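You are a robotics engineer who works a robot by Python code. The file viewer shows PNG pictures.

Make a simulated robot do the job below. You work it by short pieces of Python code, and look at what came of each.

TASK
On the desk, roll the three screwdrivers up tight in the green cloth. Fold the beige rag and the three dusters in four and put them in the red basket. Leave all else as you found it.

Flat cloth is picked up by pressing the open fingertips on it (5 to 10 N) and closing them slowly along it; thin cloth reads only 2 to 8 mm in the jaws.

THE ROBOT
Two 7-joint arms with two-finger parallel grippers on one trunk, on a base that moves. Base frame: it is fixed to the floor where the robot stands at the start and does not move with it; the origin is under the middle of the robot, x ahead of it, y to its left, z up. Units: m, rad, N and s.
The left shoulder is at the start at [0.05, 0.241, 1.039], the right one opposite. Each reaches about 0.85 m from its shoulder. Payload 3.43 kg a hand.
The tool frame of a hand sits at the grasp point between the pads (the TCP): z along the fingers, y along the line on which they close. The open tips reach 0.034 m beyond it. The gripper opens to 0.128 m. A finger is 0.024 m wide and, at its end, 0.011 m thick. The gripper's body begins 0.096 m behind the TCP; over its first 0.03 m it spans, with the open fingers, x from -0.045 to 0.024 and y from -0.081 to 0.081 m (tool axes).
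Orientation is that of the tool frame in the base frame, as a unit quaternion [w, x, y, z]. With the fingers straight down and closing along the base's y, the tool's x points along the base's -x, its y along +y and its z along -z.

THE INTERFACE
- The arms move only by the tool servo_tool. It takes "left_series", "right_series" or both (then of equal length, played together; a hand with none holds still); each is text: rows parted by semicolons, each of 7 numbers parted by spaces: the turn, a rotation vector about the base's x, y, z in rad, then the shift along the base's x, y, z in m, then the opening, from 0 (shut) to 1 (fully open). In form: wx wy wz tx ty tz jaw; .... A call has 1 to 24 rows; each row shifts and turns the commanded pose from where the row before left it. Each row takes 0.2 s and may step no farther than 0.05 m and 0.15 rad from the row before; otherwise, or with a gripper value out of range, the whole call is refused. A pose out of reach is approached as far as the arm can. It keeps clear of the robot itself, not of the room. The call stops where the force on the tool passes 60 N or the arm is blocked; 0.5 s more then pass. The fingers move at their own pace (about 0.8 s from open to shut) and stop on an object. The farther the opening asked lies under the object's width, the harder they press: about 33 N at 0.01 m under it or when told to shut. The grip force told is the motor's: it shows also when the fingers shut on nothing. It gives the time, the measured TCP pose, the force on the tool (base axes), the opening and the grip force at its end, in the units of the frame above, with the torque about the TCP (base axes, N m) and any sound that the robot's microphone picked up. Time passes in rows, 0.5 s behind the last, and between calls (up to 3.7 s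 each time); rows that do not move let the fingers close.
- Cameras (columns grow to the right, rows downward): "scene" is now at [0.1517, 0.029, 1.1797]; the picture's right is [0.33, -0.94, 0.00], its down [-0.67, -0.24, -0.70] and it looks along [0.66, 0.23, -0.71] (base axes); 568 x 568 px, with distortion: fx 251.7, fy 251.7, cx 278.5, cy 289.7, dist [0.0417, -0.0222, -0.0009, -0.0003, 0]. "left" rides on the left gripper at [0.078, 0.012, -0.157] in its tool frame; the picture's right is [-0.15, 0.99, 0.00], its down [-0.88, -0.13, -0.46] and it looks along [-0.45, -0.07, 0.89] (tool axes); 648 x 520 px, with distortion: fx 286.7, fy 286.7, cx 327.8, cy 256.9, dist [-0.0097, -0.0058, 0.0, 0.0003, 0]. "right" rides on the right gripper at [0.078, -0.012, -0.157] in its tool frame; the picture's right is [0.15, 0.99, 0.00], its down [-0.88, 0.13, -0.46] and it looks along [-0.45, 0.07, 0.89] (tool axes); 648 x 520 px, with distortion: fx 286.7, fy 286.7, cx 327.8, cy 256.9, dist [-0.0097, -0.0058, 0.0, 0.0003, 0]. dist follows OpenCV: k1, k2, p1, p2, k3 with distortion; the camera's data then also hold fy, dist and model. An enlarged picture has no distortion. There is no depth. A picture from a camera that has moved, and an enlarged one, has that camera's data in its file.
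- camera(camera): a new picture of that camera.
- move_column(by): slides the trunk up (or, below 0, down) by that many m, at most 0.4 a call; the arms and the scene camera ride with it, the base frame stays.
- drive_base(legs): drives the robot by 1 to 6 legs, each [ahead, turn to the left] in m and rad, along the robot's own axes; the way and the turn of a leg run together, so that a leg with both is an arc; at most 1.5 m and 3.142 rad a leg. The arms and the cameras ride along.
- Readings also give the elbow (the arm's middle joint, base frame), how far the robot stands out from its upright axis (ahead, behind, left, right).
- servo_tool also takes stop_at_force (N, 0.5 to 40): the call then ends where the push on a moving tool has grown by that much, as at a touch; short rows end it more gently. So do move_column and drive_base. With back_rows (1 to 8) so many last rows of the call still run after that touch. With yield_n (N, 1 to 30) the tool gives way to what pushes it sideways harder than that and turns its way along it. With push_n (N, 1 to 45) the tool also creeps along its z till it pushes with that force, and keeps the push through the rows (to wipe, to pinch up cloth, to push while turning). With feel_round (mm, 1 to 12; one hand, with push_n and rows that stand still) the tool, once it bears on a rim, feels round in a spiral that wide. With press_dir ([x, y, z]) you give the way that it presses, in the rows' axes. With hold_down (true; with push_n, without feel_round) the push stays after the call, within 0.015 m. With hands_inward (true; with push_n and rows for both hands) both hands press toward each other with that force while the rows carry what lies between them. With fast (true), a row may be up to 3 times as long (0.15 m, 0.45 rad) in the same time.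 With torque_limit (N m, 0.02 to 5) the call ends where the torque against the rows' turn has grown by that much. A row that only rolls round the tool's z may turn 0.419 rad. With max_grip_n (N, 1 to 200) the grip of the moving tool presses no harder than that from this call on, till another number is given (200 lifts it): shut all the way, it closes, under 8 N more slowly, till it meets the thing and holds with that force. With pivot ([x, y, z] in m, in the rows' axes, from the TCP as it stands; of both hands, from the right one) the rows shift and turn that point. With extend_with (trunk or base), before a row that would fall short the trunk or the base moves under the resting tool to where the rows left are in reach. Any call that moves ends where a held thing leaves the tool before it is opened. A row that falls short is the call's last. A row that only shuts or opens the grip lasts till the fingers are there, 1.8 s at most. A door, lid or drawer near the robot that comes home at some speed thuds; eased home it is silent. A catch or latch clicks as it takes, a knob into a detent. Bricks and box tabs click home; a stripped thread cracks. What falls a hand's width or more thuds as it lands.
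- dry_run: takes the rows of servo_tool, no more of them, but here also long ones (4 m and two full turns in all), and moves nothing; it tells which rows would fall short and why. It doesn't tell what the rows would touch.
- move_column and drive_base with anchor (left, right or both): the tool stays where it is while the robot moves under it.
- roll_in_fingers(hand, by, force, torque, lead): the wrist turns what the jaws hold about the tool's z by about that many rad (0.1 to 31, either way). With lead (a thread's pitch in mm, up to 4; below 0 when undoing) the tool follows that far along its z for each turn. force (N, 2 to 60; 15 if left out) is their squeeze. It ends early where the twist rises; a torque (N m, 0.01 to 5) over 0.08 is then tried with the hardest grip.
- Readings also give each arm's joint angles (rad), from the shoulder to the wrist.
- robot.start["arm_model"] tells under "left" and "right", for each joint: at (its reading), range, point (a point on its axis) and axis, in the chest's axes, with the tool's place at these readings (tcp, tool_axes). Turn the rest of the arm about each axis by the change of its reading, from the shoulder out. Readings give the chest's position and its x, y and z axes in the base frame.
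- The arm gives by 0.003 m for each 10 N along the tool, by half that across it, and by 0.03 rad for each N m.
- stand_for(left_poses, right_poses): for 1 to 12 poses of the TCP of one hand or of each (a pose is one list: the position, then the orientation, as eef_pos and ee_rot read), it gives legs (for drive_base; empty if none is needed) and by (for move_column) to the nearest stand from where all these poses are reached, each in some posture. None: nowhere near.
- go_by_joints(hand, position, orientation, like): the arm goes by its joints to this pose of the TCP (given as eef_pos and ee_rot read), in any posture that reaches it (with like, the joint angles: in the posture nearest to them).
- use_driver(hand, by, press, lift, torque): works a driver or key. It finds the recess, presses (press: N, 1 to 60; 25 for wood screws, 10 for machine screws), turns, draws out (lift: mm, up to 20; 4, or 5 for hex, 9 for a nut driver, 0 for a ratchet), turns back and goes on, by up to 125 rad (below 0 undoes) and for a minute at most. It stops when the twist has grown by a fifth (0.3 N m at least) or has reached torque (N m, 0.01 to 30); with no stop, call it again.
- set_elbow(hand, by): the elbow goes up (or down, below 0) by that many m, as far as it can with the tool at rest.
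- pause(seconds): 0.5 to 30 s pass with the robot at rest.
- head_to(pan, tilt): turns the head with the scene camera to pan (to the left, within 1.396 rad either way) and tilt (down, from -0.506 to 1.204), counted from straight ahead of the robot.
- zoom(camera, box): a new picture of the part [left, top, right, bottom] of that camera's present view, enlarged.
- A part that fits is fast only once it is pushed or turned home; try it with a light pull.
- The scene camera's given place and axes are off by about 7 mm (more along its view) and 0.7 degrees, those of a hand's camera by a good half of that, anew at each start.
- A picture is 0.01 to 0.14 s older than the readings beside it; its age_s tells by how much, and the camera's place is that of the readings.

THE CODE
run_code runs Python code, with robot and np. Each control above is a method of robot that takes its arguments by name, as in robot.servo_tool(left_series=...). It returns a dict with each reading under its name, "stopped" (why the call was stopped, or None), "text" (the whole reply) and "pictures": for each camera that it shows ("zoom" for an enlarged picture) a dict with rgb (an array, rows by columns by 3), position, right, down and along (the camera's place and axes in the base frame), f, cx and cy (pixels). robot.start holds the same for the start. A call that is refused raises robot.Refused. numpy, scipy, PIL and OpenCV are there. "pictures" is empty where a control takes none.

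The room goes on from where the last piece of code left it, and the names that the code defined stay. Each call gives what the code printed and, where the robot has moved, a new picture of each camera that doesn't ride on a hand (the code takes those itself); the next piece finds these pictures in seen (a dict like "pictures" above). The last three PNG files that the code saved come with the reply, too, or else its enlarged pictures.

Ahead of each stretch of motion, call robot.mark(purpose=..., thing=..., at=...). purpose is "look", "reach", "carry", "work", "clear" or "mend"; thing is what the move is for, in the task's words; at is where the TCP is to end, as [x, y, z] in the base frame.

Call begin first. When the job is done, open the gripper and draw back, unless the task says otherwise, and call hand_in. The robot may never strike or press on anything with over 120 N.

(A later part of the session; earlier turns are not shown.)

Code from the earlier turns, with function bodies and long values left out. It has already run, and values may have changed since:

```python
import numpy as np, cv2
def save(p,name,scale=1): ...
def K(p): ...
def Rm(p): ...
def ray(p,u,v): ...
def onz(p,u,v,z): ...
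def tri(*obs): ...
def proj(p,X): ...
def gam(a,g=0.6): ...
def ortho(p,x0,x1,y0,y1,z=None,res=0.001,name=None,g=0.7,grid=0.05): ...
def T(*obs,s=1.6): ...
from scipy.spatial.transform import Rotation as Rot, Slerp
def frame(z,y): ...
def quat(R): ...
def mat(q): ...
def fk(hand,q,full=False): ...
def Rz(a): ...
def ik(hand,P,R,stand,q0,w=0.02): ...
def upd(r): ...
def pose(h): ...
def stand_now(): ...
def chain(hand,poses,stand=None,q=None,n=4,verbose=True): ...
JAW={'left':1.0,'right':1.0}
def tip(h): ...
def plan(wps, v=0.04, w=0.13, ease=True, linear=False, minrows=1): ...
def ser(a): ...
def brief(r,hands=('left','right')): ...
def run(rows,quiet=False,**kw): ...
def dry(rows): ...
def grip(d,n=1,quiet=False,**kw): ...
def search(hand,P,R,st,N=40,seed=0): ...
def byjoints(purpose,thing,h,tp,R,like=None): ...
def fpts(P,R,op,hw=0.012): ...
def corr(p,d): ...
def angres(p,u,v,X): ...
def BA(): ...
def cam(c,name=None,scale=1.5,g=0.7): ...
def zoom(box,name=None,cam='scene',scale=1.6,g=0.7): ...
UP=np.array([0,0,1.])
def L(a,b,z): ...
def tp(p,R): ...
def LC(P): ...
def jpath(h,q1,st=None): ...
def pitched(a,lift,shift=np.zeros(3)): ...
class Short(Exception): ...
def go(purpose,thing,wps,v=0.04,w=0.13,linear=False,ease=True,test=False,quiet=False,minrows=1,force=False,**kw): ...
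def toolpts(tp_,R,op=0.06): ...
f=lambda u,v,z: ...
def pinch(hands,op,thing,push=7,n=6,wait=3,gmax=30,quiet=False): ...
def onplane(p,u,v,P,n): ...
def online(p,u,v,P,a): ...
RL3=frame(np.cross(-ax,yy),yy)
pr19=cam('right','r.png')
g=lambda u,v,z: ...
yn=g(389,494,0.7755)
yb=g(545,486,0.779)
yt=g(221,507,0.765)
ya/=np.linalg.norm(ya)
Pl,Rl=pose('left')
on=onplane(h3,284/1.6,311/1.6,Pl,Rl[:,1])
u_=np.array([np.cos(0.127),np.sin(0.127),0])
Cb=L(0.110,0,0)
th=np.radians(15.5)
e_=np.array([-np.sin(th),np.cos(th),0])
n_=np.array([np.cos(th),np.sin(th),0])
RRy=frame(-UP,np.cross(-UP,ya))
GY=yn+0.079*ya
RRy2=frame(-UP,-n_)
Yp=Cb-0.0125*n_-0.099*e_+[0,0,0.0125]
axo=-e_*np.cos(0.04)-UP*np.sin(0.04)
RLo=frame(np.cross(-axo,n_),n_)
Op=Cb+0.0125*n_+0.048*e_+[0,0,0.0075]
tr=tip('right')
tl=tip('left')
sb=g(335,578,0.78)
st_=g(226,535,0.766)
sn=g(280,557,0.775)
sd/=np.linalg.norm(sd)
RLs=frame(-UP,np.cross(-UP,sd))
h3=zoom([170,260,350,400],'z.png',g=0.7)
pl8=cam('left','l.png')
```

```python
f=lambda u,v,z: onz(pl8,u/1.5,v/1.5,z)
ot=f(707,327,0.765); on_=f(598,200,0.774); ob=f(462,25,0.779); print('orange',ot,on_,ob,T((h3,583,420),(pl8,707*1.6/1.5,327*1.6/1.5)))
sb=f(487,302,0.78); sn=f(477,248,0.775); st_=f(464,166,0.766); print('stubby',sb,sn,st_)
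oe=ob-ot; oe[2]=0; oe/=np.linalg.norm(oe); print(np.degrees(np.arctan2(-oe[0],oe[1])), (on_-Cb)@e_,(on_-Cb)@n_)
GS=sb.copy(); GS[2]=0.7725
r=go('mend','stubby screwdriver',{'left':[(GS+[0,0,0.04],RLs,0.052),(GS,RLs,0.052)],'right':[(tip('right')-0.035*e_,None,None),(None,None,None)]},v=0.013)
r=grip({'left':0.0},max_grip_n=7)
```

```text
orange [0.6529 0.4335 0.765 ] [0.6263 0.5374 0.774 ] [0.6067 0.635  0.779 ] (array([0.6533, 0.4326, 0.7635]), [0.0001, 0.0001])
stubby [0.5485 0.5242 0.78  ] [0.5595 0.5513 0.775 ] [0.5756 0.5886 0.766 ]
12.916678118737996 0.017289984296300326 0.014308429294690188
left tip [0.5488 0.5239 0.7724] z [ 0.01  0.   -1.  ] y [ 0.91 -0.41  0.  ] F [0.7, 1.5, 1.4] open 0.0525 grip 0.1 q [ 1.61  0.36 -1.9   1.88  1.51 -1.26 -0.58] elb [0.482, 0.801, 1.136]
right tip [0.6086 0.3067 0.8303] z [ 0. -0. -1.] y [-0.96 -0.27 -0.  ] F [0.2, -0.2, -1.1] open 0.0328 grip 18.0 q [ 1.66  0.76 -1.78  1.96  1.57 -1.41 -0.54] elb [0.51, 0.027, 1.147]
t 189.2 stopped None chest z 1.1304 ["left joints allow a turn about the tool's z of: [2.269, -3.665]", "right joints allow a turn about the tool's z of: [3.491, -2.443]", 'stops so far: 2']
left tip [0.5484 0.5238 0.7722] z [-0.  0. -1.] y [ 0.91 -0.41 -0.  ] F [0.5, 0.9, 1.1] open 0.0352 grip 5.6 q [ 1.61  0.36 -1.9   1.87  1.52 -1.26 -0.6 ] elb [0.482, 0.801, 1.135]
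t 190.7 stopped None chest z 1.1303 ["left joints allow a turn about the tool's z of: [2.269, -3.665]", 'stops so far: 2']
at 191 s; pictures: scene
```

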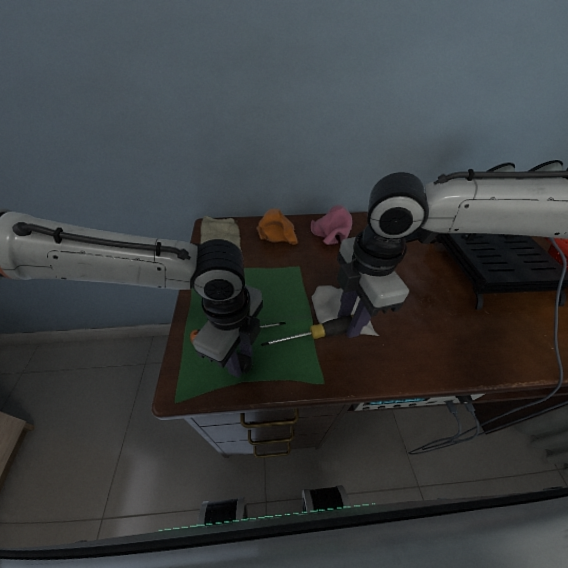

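```python
th=np.radians(14.5); e_=np.array([-np.sin(th),np.cos(th),0]); n_=np.array([np.cos(th),np.sin(th),0])
RRy2=frame(-UP,-n_)
Yp=Cb-0.0115*n_-0.103*e_+[0,0,0.013]
se=Rz(np.radians(4))@e_; se=se*np.cos(0.12)+UP*np.sin(0.12); sy=np.cross(-UP,se); RLs2=frame(np.cross(se,sy),sy); print(RLs2)
Sp=Cb+0.0005*n_-0.002*e_+[0,0,0.0245]
r=go('mend','the three screwdrivers',{'left':[(tip('left')+[0,0.01,0.04],None,None),(Sp+[-0.015,0.055,0.07],RLs2,None),(None,None,None),(None,None,None)],
 'right':[(None,None,None),(Yp+[0,-0.03,0.055],RRy2,None),(Yp+[0,0,0.018],RRy2,None),(Yp,RRy2,None)]},v=[0.03,0.03,0.02,0.008],max_grip_n=15)
r=grip({'right':0.044},quiet=True)
r=go('mend','stubby screwdriver',{'right':[(tip('right')+[0,0,0.04],None,None),(L(0.02,-0.11,0.09),frame(-UP,-u_),0.03)],'left':[(None,None,None),(Sp+[0,0.002,0.03],RLs2,None)]},v=0.025)
h3=zoom([170,260,350,400],'z.png',g=0.7); pl9=cam('left','l.png'); pr20=cam('right','r.png')
```

```text
[[-0.315   0.9483 -0.038 ]
 [ 0.9415  0.3173  0.1135]
 [ 0.1197 -0.     -0.9928]]
left tip [0.6033 0.5702 0.8545] z [-0.04  0.11 -0.99] y [0.95 0.32 0.  ] F [-0.8, 1.3, -0.7] open 0.0348 grip 16.0 q [ 1.77  0.36 -1.85  1.67  1.73 -1.47 -0.09] elb [0.477, 0.8, 1.185]
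right tip [0.6321 0.4147 0.7727] z [ 0.  0. -1.] y [-0.97 -0.25 -0.  ] F [0.7, -0.2, -1.3] open 0.0328 grip 17.2 q [ 1.53  0.39 -1.8   1.64  1.52 -1.33 -0.46] elb [0.554, 0.132, 1.114]
t 193.8 stopped None chest z 1.1307 ["left joints allow a turn about the tool's z of: [2.793, -2.793]", "right joints allow a turn about the tool's z of: [3.491, -2.443]", 'stops so far: 2']
right tip [0.5418 0.3958 0.8505] z [ 0. -0. -1.] y [-0.99 -0.13 -0.  ] F [3.2, -0.3, -0.4] open 0.0308 grip 0.0 q [ 1.68  0.5  -1.72  2.05  1.61 -1.44 -0.05] elb [0.544, 0.098, 1.159]
left tip [0.6176 0.5177 0.8146] z [-0.04  0.11 -0.99] y [0.95 0.32 0.  ] F [-1.1, 1.3, -0.1] open 0.0347 grip 16.1 q [ 1.68  0.18 -1.86  1.5   1.69 -1.43 -0.07] elb [0.498, 0.748, 1.158]
t 196.8 stopped None chest z 1.1305 ["left joints allow a turn about the tool's z of: [2.793, -3.142]", "right joints allow a turn about the tool's z of: [2.967, -1.745]", 'stops so far: 2']
at 197 s; pictures: scene, z.png, l.png, r.png
```

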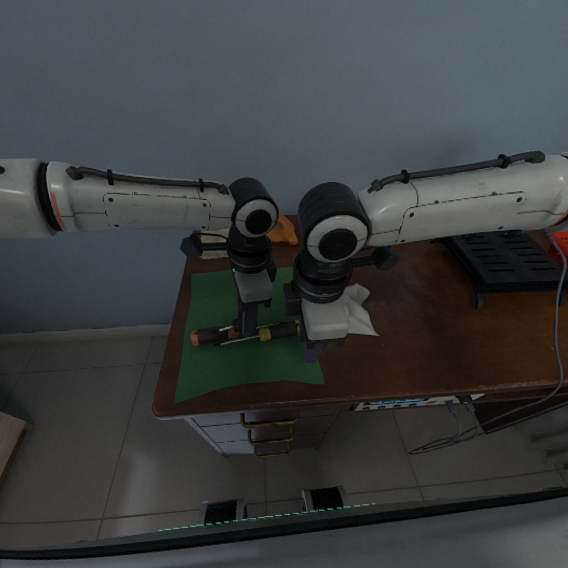

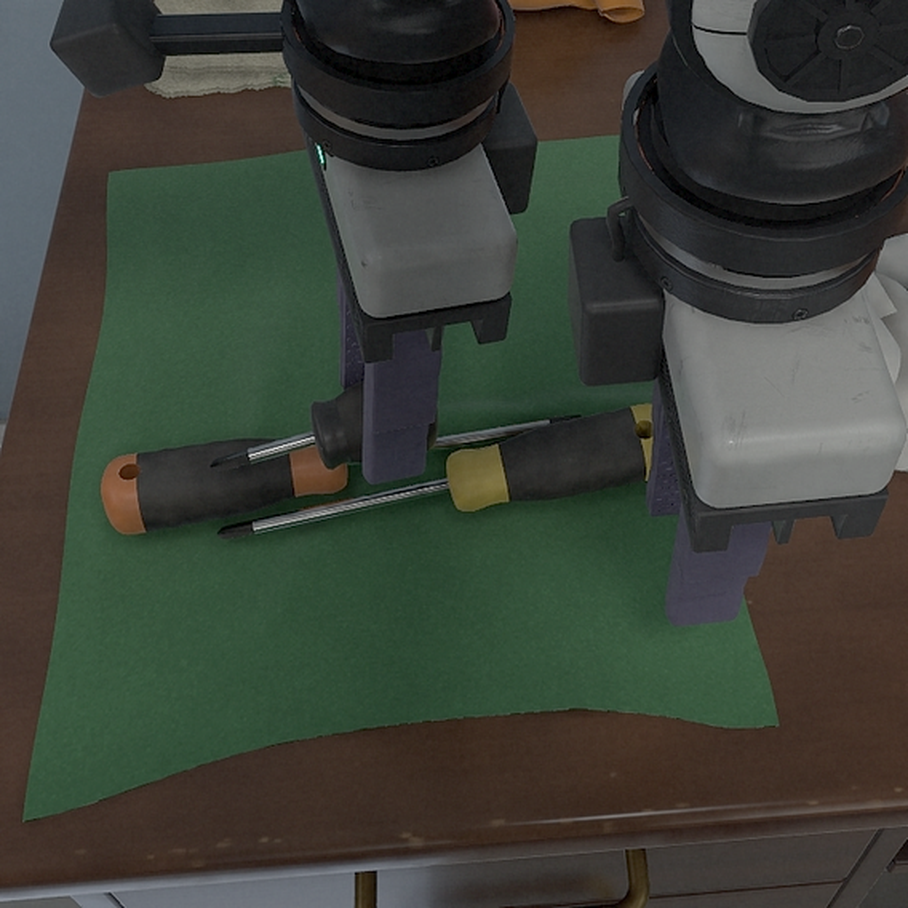

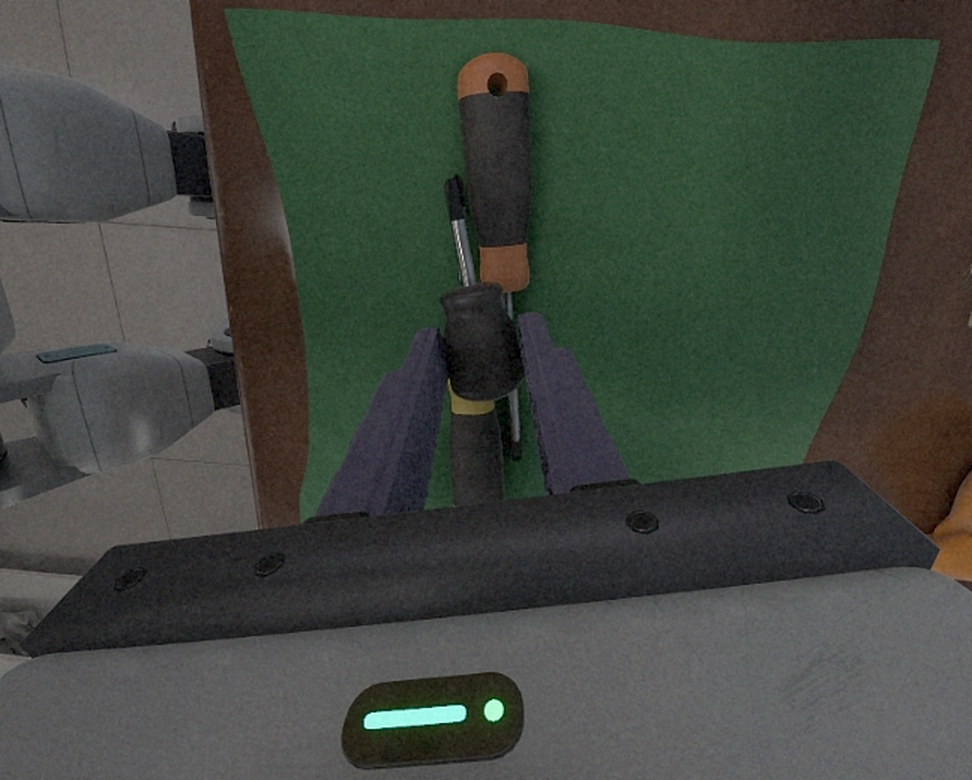

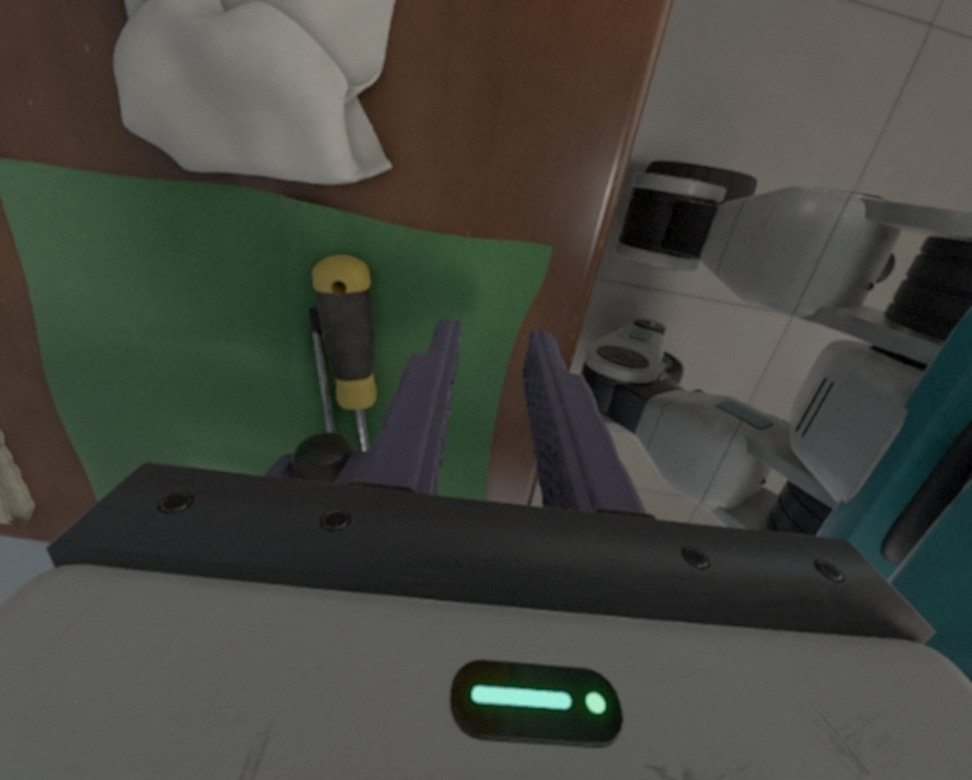

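```python
r=go('mend','stubby screwdriver',{'left':[(Sp+[0,0,0.008],RLs2,None),(Sp+[0,0,-0.001],RLs2,None)]},v=[0.01,0.003])
r=grip({'left':0.046},quiet=True)
RLv=frame(-UP,u_); RRv=frame(-UP,-u_)
r=go('reach','green cloth',{'left':[(tip('left')+[0,0,0.04],None,None),(L(0.012,0.085,0.07),RLv,0.024)],'right':[(None,None,None),(L(0.022,-0.078,0.07),RRv,0.024)]},v=[0.018,0.035])
h3=zoom([170,260,350,420],'z.png',g=0.7); pl9=cam('left','l.png'); pr20=cam('right','r.png')
```

```text
left tip [0.6183 0.5141 0.7861] z [-0.03  0.12 -0.99] y [0.95 0.32 0.  ] F [-0.5, -0.5, 4.9] open 0.0347 grip 16.0 q [ 1.62  0.16 -1.88  1.47  1.64 -1.39 -0.06] elb [0.5, 0.742, 1.14]
t 198.4 stopped None chest z 1.1306 ["left joints allow a turn about the tool's z of: [2.793, -3.142]", 'stops so far: 2']
left tip [0.5093 0.5894 0.827 ] z [-0.01 -0.01 -1.  ] y [ 0.99  0.13 -0.01] F [0.6, 0.8, 0.0] open 0.0243 grip 0.5 q [ 1.72  0.64 -1.86  2.14  1.58 -1.34 -0.06] elb [0.435, 0.874, 1.166]
right tip [0.5397 0.4286 0.83  ] z [-0.    0.01 -1.  ] y [-0.99 -0.12 -0.  ] F [1.4, -1.5, -0.3] open 0.0248 grip 0.1 q [ 1.63  0.4  -1.74  1.97  1.57 -1.41 -0.01] elb [0.554, 0.131, 1.146]
t 201.9 stopped None chest z 1.1311 ["left joints allow a turn about the tool's z of: [2.793, -2.967]", "right joints allow a turn about the tool's z of: [2.967, -2.967]", 'stops so far: 2']
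at 202 s; pictures: scene, z.png, l.png, r.png
```

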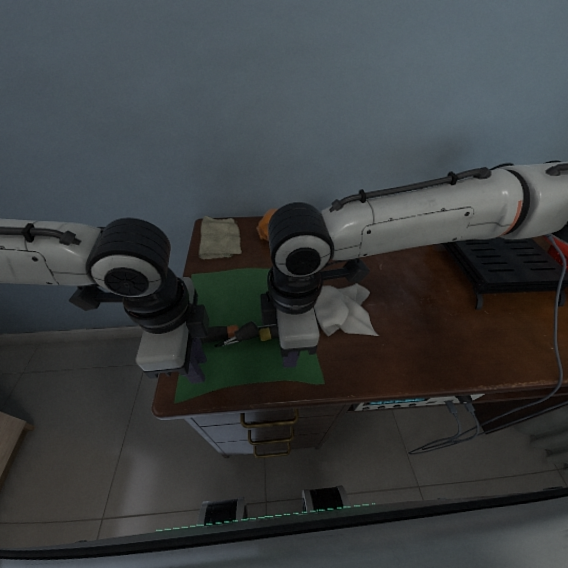

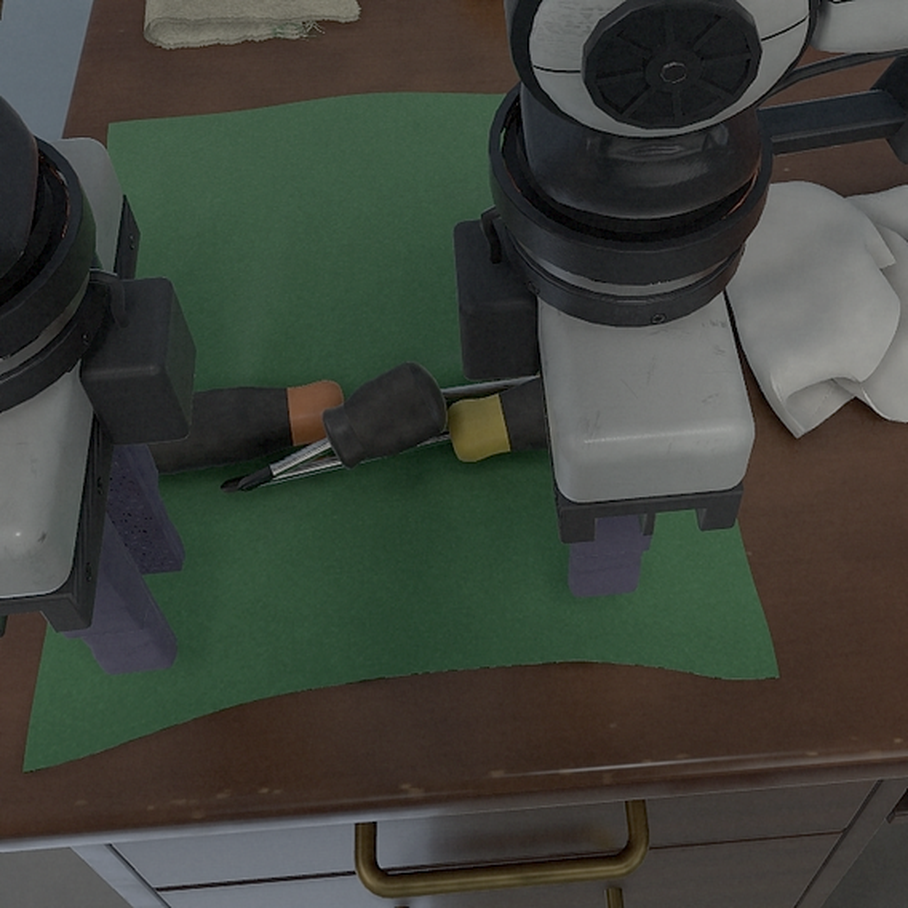

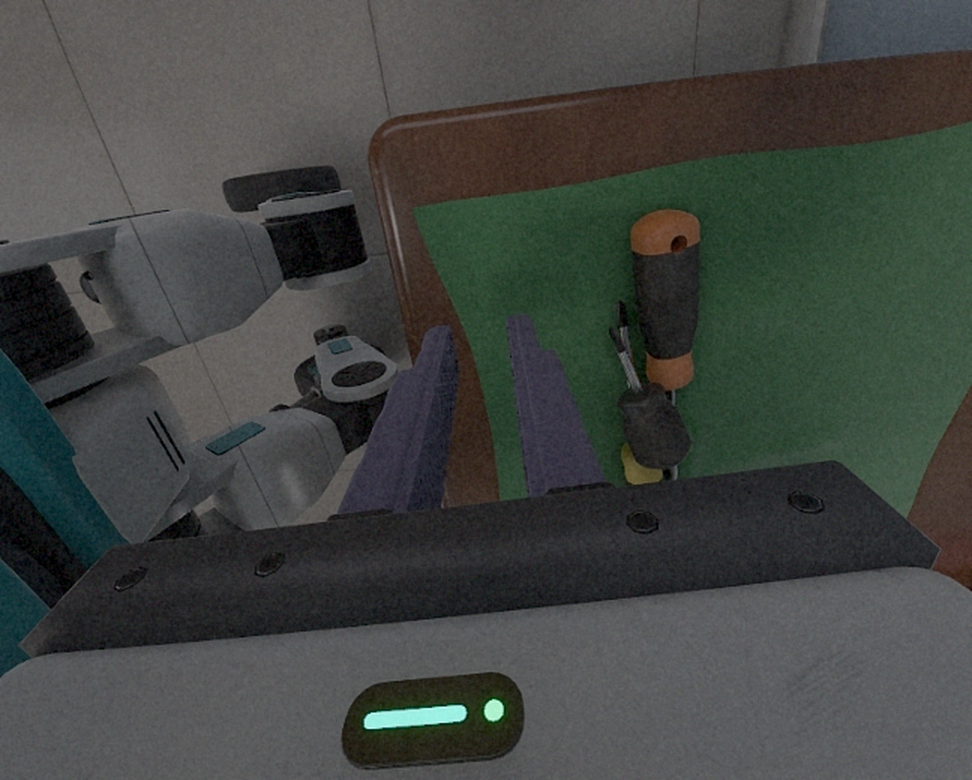

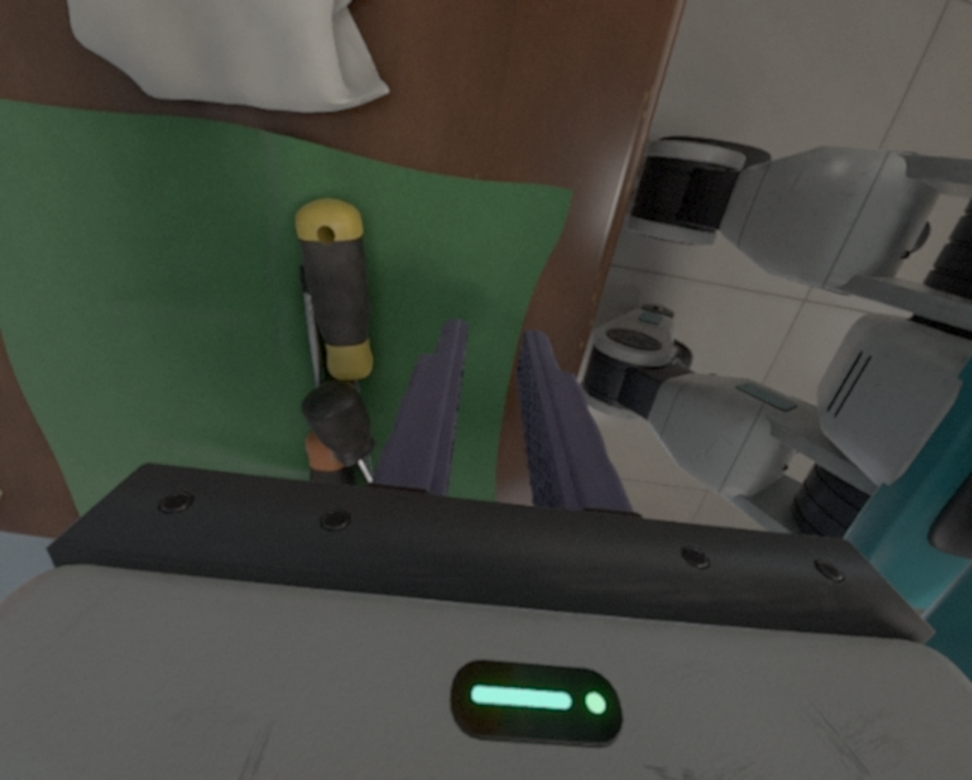

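```python
def greenmask(im):
    a=im.astype(float); return (a[...,1]>a[...,0]*1.12)&(a[...,1]>a[...,2]*1.1)
def sample(p,X):
    uv=proj(p,X); im=cv2.GaussianBlur(p['rgb'].astype(np.uint8),(0,0),0.8)
    return cv2.remap(im,uv[:,0].astype(np.float32)[None],uv[:,1].astype(np.float32)[None],cv2.INTER_LINEAR)[0]
for b in (0.13,0.10,0.085,0.07,0.03,0,-0.04,-0.065,-0.078,-0.09,-0.12):
    aa=np.arange(-0.045,0.04,0.0005); X=np.array([L(a,b,0.0015) for a in aa])
    o=[]
    for p in (h3,pl9,pr20):
        m=greenmask(sample(p,X)); o.append(round(aa[np.argmax(m)],4) if m.any() else None)
    print(b,o)
g=lambda u,v,z: LC(onz(h3,u/1.6,v/1.6,z))
print('stubby',g(395,412,0.793),g(222,488,0.785),'ycollar',g(480,428,0.7765),'ocollar',g(315,412,0.7765))
print('yellow butt',LC(onz(pr20,329/1.5,222/1.5,0.779)),'orange butt',LC(onz(pl9,665/1.5,232/1.5,0.779)))
```

```text
0.13 [np.float64(-0.0175), np.float64(-0.016), None]
0.1 [np.float64(-0.01), np.float64(-0.0095), None]
0.085 [np.float64(-0.0065), np.float64(-0.0055), None]
0.07 [np.float64(-0.003), np.float64(-0.002), np.float64(-0.002)]
0.03 [np.float64(0.0015), np.float64(0.0025), np.float64(0.0025)]
0 [np.float64(0.0025), np.float64(0.0035), np.float64(0.0035)]
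-0.04 [np.float64(0.002), np.float64(0.003), np.float64(0.0035)]
-0.065 [np.float64(0.0015), np.float64(0.0015), np.float64(0.002)]
-0.078 [np.float64(0.0), None, np.float64(0.001)]
-0.09 [np.float64(-0.002), None, np.float64(-0.001)]
-0.12 [np.float64(-0.0105), None, np.float64(-0.0085)]
stubby [ 0.1044 -0.0021  0.033 ] [0.08   0.0715 0.025 ] ycollar [ 0.1025 -0.038   0.0165] ocollar [0.1182 0.0344 0.0165]
yellow butt [ 0.1141 -0.1168  0.019 ] orange butt [0.113  0.1153 0.019 ]
at 202 s; pictures: none, as the robot has not moved
```

```python
def pinch(hands,thing,push=7,wait=3,gmax=25,quiet=False,mid=True):
    h0=hands[0]; robot.mark(purpose='work',thing=thing,at=[float(x) for x in pose(h0)[0]])
    return run({h:np.array([[0,0,0,0,0,0,j] for j in [JAW[h]]*wait+[0,0]]) for h in hands},quiet,push_n=push,max_grip_n=gmax)
RLe=Rz(0.1)@RLv; RRe=Rz(-0.08)@RRv
r=go('reach','green cloth',{'left':[(L(0.009,0.085,0.025),RLv,0.023),(L(0.009,0.085,0.004),RLv,0.023)],'right':[(L(0.015,-0.082,0.025),RRv,0.023),(L(0.015,-0.082,0.004),RRv,0.023)]},v=[0.02,0.01])
r=pinch(['left','right'],'green cloth')
pl9=zoom([230,130,450,330],'l.png',cam='left'); pr20=zoom([220,130,440,330],'r.png',cam='right')
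```

```text
left tip [0.5064 0.5892 0.7639] z [-0.  0. -1.] y [ 0.99  0.13 -0.  ] F [-0.9, 1.5, 0.2] open 0.0243 grip 0.1 q [ 1.62  0.6  -1.96  2.11  1.41 -1.24 -0.02] elb [0.444, 0.865, 1.135]
right tip [0.5333 0.4236 0.7639] z [-0. -0. -1.] y [-0.99 -0.12  0.  ] F [1.4, -1.4, 1.3] open 0.0248 grip 0.2 q [ 1.52  0.38 -1.83  1.95  1.42 -1.33  0.02] elb [0.554, 0.134, 1.109]
t 203.4 stopped None chest z 1.1304 ["left joints allow a turn about the tool's z of: [2.967, -3.142]", "right joints allow a turn about the tool's z of: [2.967, -2.967]", 'stops so far: 2']
left tip [0.5058 0.5885 0.7613] z [ 0.  0. -1.] y [0.99 0.13 0.  ] F [-0.9, 2.2, 7.9] open 0.0 grip 21.0 q [ 1.61  0.59 -1.96  2.1   1.4  -1.24 -0.02] elb [0.445, 0.864, 1.133]
right tip [0.5333 0.4245 0.7613] z [ 0.  0. -1.] y [-0.99 -0.12 -0.  ] F [1.6, -1.3, 6.3] open 0.0019 grip 25.5 q [ 1.51  0.38 -1.84  1.95  1.4  -1.32  0.02] elb [0.554, 0.134, 1.107]
t 205.6 stopped None chest z 1.1304 ["left joints allow a turn about the tool's z of: [2.967, -3.142]", "right joints allow a turn about the tool's z of: [3.316, -2.967]", 'stops so far: 2']
at 206 s; pictures: scene, l.png, r.png
```

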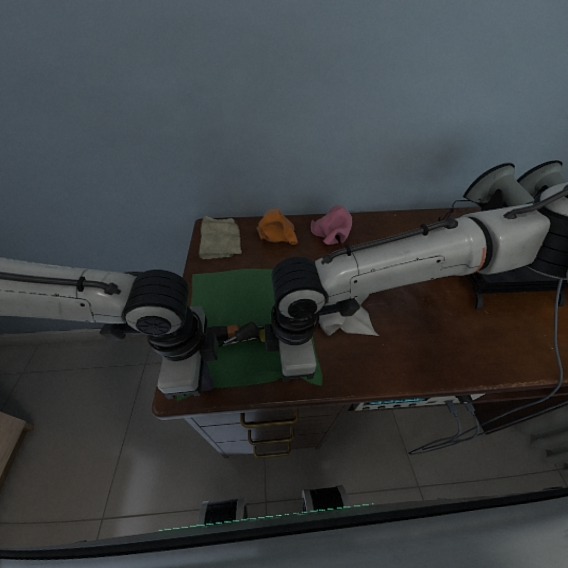

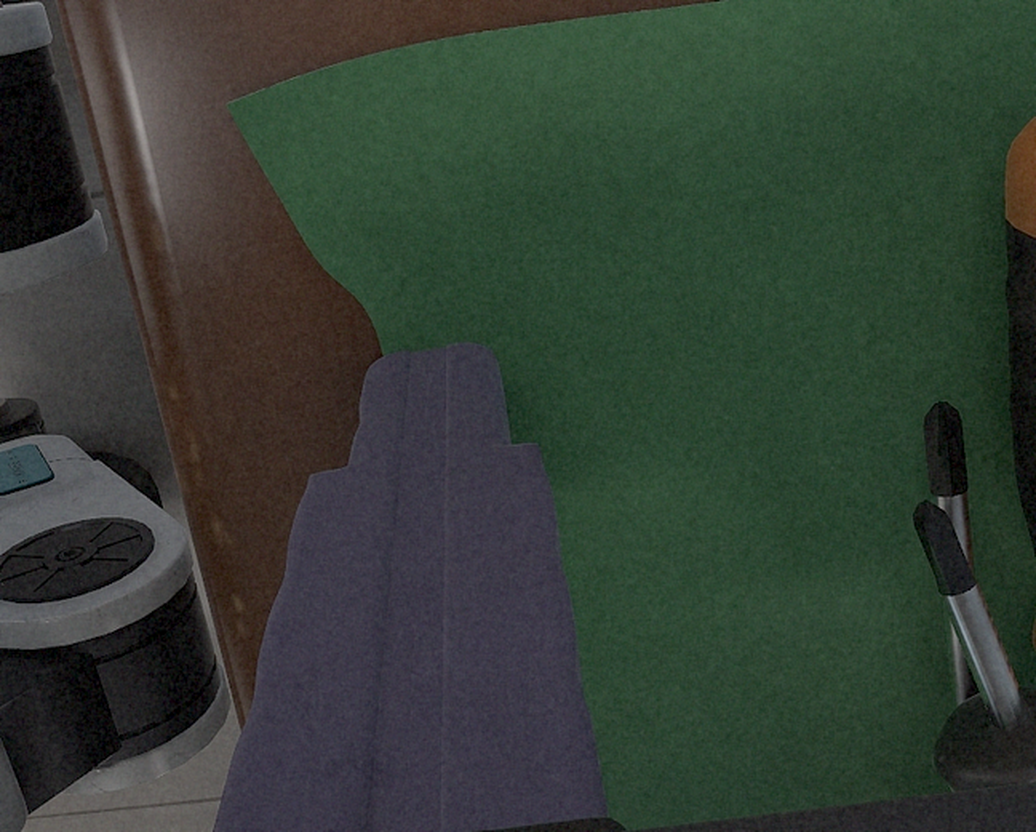

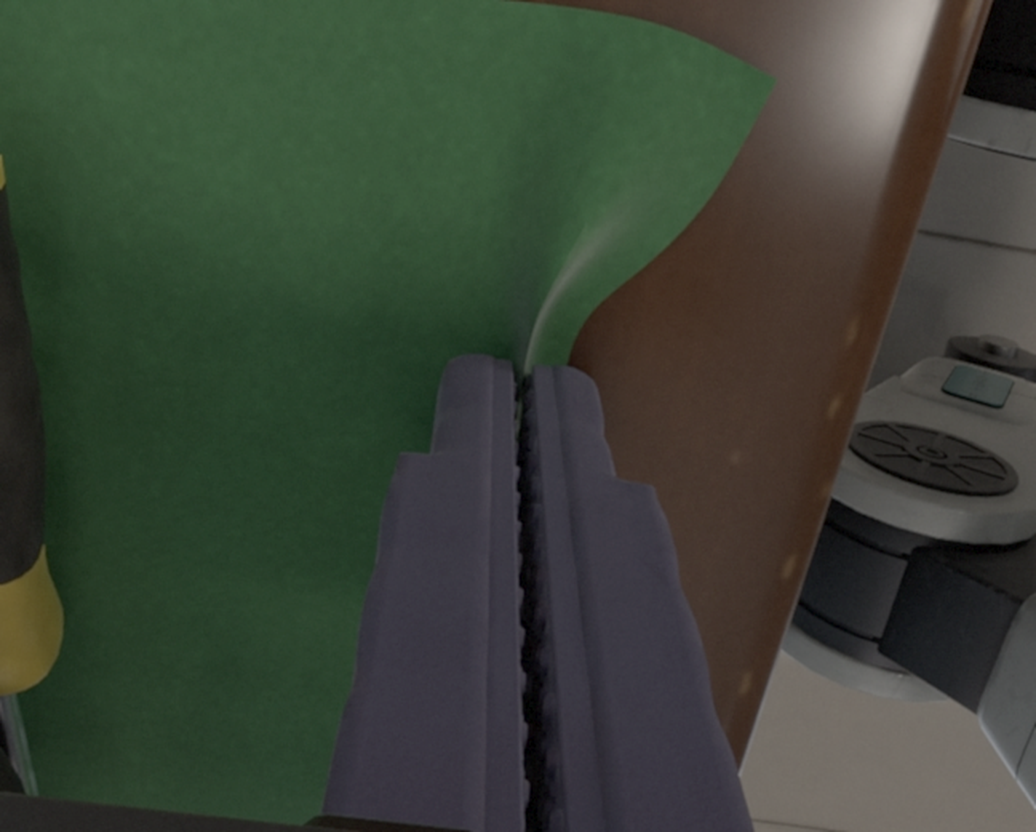

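```python
r=go('mend','green cloth',{'left':[(L(0.011,0.085,0.012),RLv,0.0)]},v=0.01,quiet=True)
r=grip({'left':0.03},quiet=True)
r=go('mend','green cloth',{'left':[(L(0.018,0.085,0.003),RLv,0.03)]},v=0.006,quiet=True)
cam('left','l0.png')
r=pinch(['left'],'green cloth',push=8,wait=4,gmax=7.5)
r=grip({'left':0.0},max_grip_n=25)
pl9=zoom([230,130,450,330],'l.png',cam='left')
```

```text
left tip [0.5147 0.5889 0.7613] z [ 0. -0. -1.] y [ 0.99  0.13 -0.  ] F [-0.2, -0.5, 7.5] open 0.0075 grip 5.7 q [ 1.6   0.6  -1.95  2.08  1.41 -1.24 -0.05] elb [0.445, 0.8649, 1.131]
t 211.4 stopped None chest z 1.1303 ["left joints allow a turn about the tool's z of: [2.967, -3.142]", 'stops so far: 2']
left tip [0.5147 0.5886 0.7613] z [ 0.  0. -1.] y [0.99 0.13 0.  ] F [-0.2, 0.9, 7.7] open 0.002 grip 33.1 q [ 1.6   0.59 -1.95  2.08  1.41 -1.24 -0.05] elb [0.446, 0.863, 1.131]
t 212.5 stopped None chest z 1.1304 ["left joints allow a turn about the tool's z of: [2.967, -3.142]", 'stops so far: 2']
at 212 s; pictures: scene, l0.png, l.png
```

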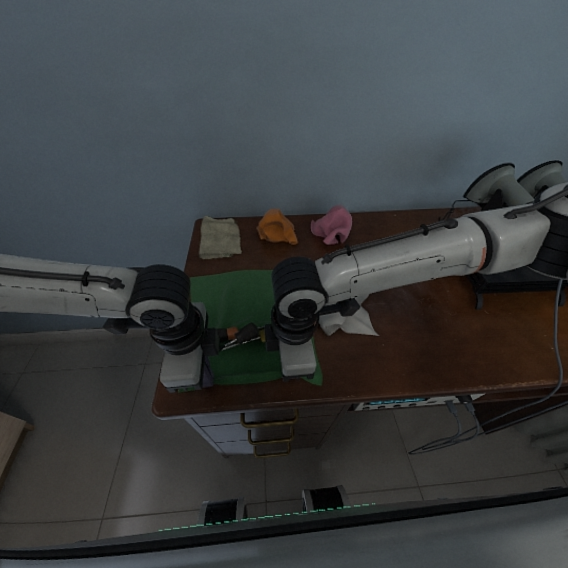

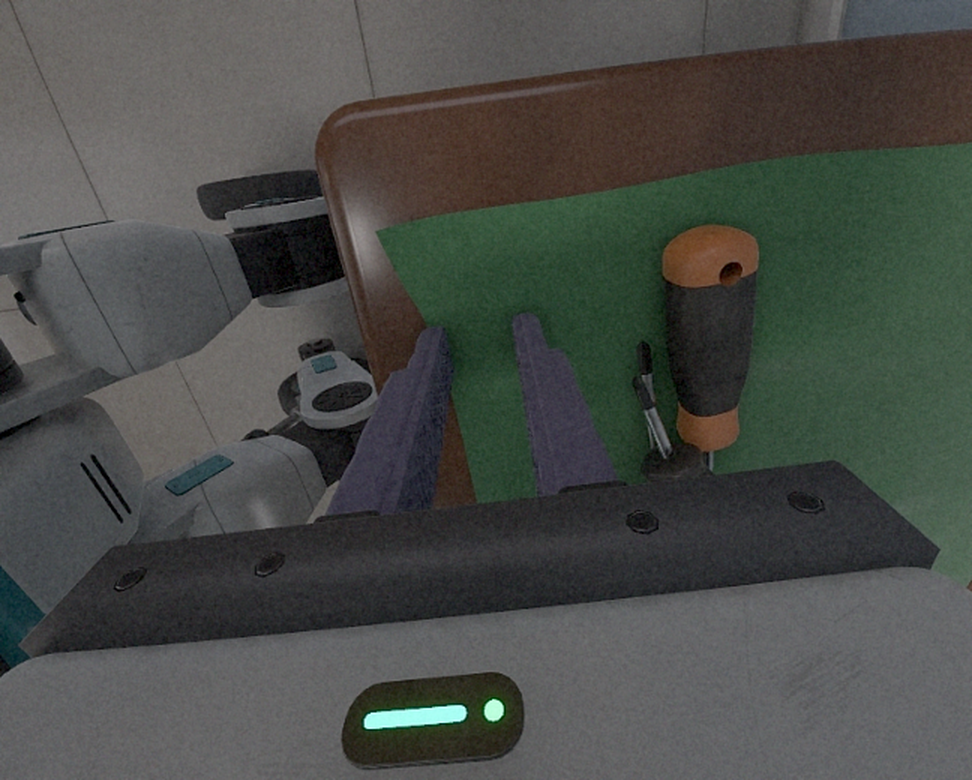

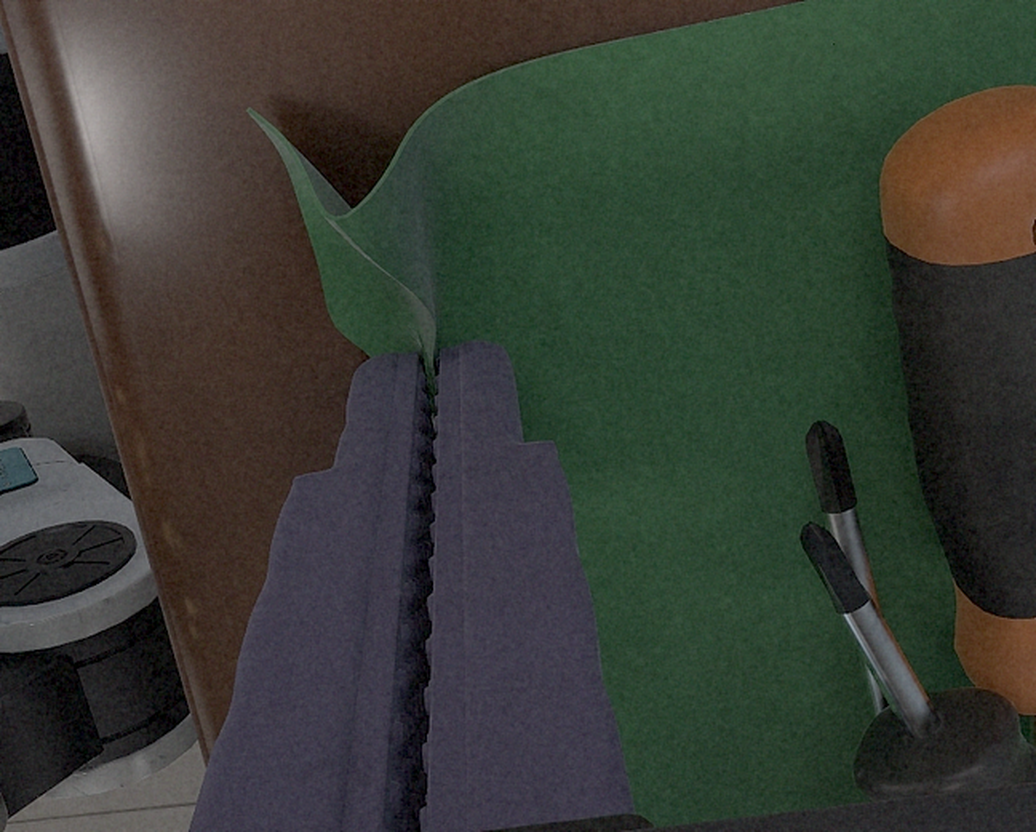

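```python
pl10=cam('left','l.png'); pr21=cam('right','r.png'); h3=zoom([170,260,350,420],'z.png',g=0.7)
print(LC(tip('left')),LC(tip('right')))
def blob(p,kind,z):
    a=cv2.GaussianBlur(p['rgb'].astype(np.uint8),(0,0),1).astype(float); R,G,B=a[...,0],a[...,1],a[...,2]
    m=(R>1.45*G)&(G>1.25*B)&(R>45) if kind=='o' else (R>1.7*B)&(G>1.6*B)&(R<1.3*G)&(R>0.95*G)&(R>45)
    n,lab,st,c=cv2.connectedComponentsWithStats(m.astype(np.uint8))
    return [(int(st[i,4]),LC(onz(p,*c[i],z))) for i in range(1,n) if st[i,4]>150 and st[i,4]<4000]
print(blob(pl10,'o',0.781)); print(blob(pr21,'y',0.781))
```

```text
[0.0175 0.0841 0.0013] [ 0.0152 -0.0812  0.0013]
[(222, array([0.0287, 0.1732, 0.021 ])), (1068, array([0.0087, 0.171 , 0.021 ])), (1901, array([0.1021, 0.1159, 0.021 ])), (738, array([0.1134, 0.0346, 0.021 ]))]
[(1912, array([ 0.1161, -0.1172,  0.021 ])), (887, array([ 0.0981, -0.0396,  0.021 ]))]
at 212 s; pictures: l.png, r.png, z.png
```

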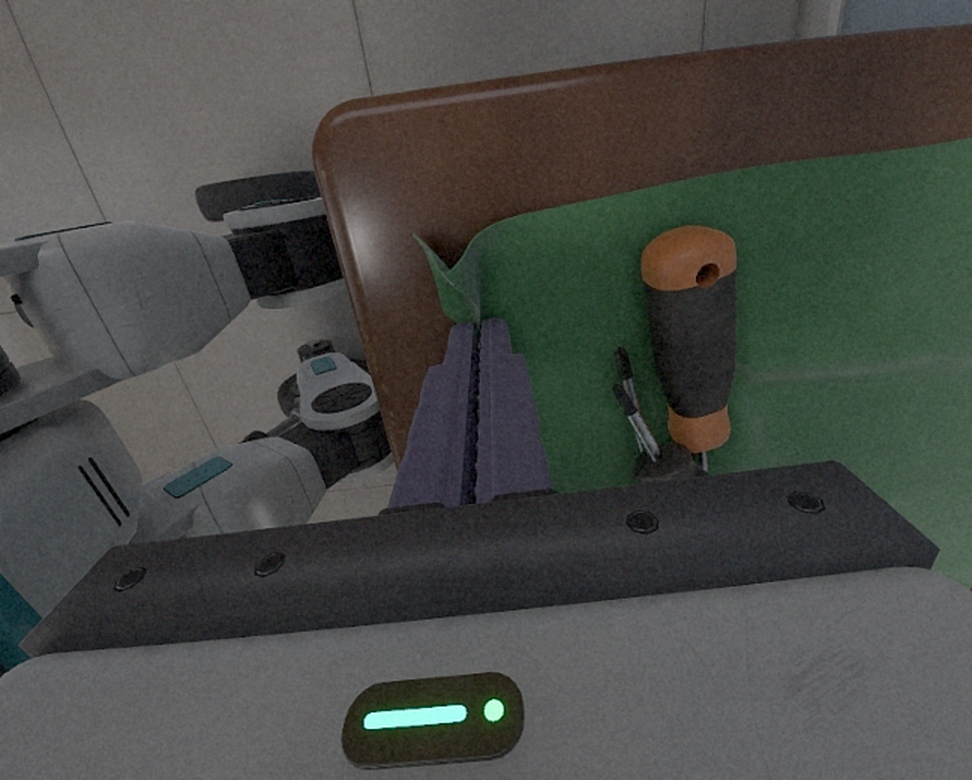

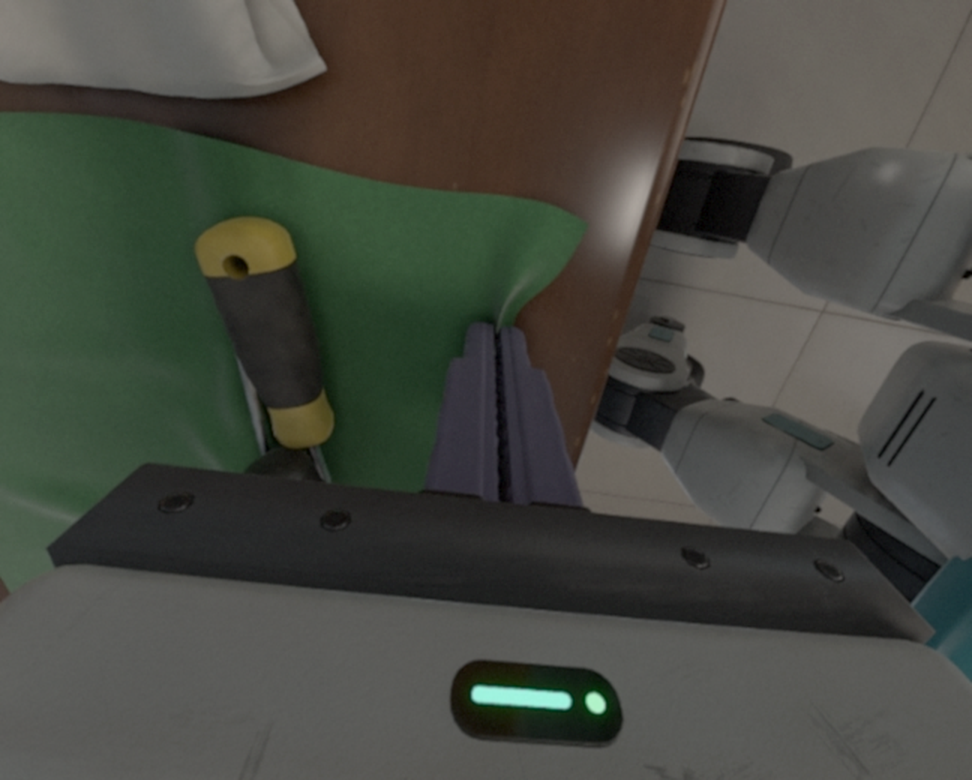

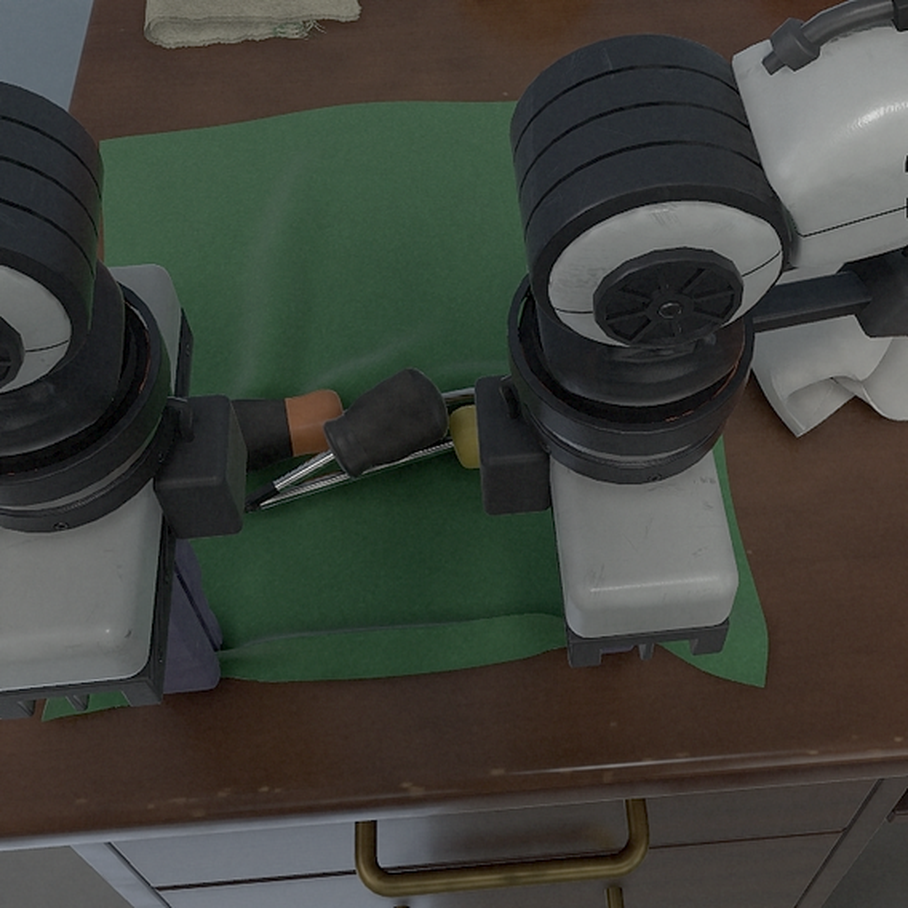

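```python
def tiltR(h,t):
    # t>0: fingers point back at the robot (wrist ahead); closing along u_
    z=-UP*np.cos(t)-u_*np.sin(t); return frame(z,u_ if h=='left' else -u_)
BL,BR=0.085,-0.082
def both(pts,bl=None,br=None,dl=0,dr=0):
    bl=BL if bl is None else bl; br=BR if br is None else br
    return {'left':[(L(a+dl,bl,z),tiltR('left',t),j) for a,z,t,j in pts],'right':[(L(a+dr,br,z),tiltR('right',t),j) for a,z,t,j in pts]}
W=both([(0.022,0.03,0,None),(0.043,0.058,0.05,None),(0.088,0.077,0.15,None),(0.122,0.066,0.3,None)],dl=-0.002,dr=0.002)
r=go('work','green cloth',W,v=0.018)
pl10=cam('left','l.png'); pr21=cam('right','r.png'); h3=zoom([170,260,350,420],'z.png',g=0.7)
```

```text
left tip [0.616  0.6028 0.8226] z [-0.3  -0.04 -0.95] y [ 0.95  0.12 -0.3 ] F [-1.5, 1.2, 0.8] open 0.002 grip 33.2 q [ 1.61  0.4  -1.8   1.32  1.9  -1.55 -0.67] elb [0.477, 0.812, 1.138]
right tip [0.6404 0.4366 0.8231] z [-0.29 -0.04 -0.96] y [-0.95 -0.13  0.29] F [1.5, -0.8, -1.6] open 0.0019 grip 25.4 q [ 1.53  0.19 -1.68  1.16  1.83 -1.62 -0.63] elb [0.561, 0.194, 1.118]
t 215.1 stopped None chest z 1.131 ["left joints allow a turn about the tool's z of: [2.269, -3.84]", "right joints allow a turn about the tool's z of: [3.84, -2.269]", 'stops so far: 2']
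at 215 s; pictures: scene, l.png, r.png, z.png
```

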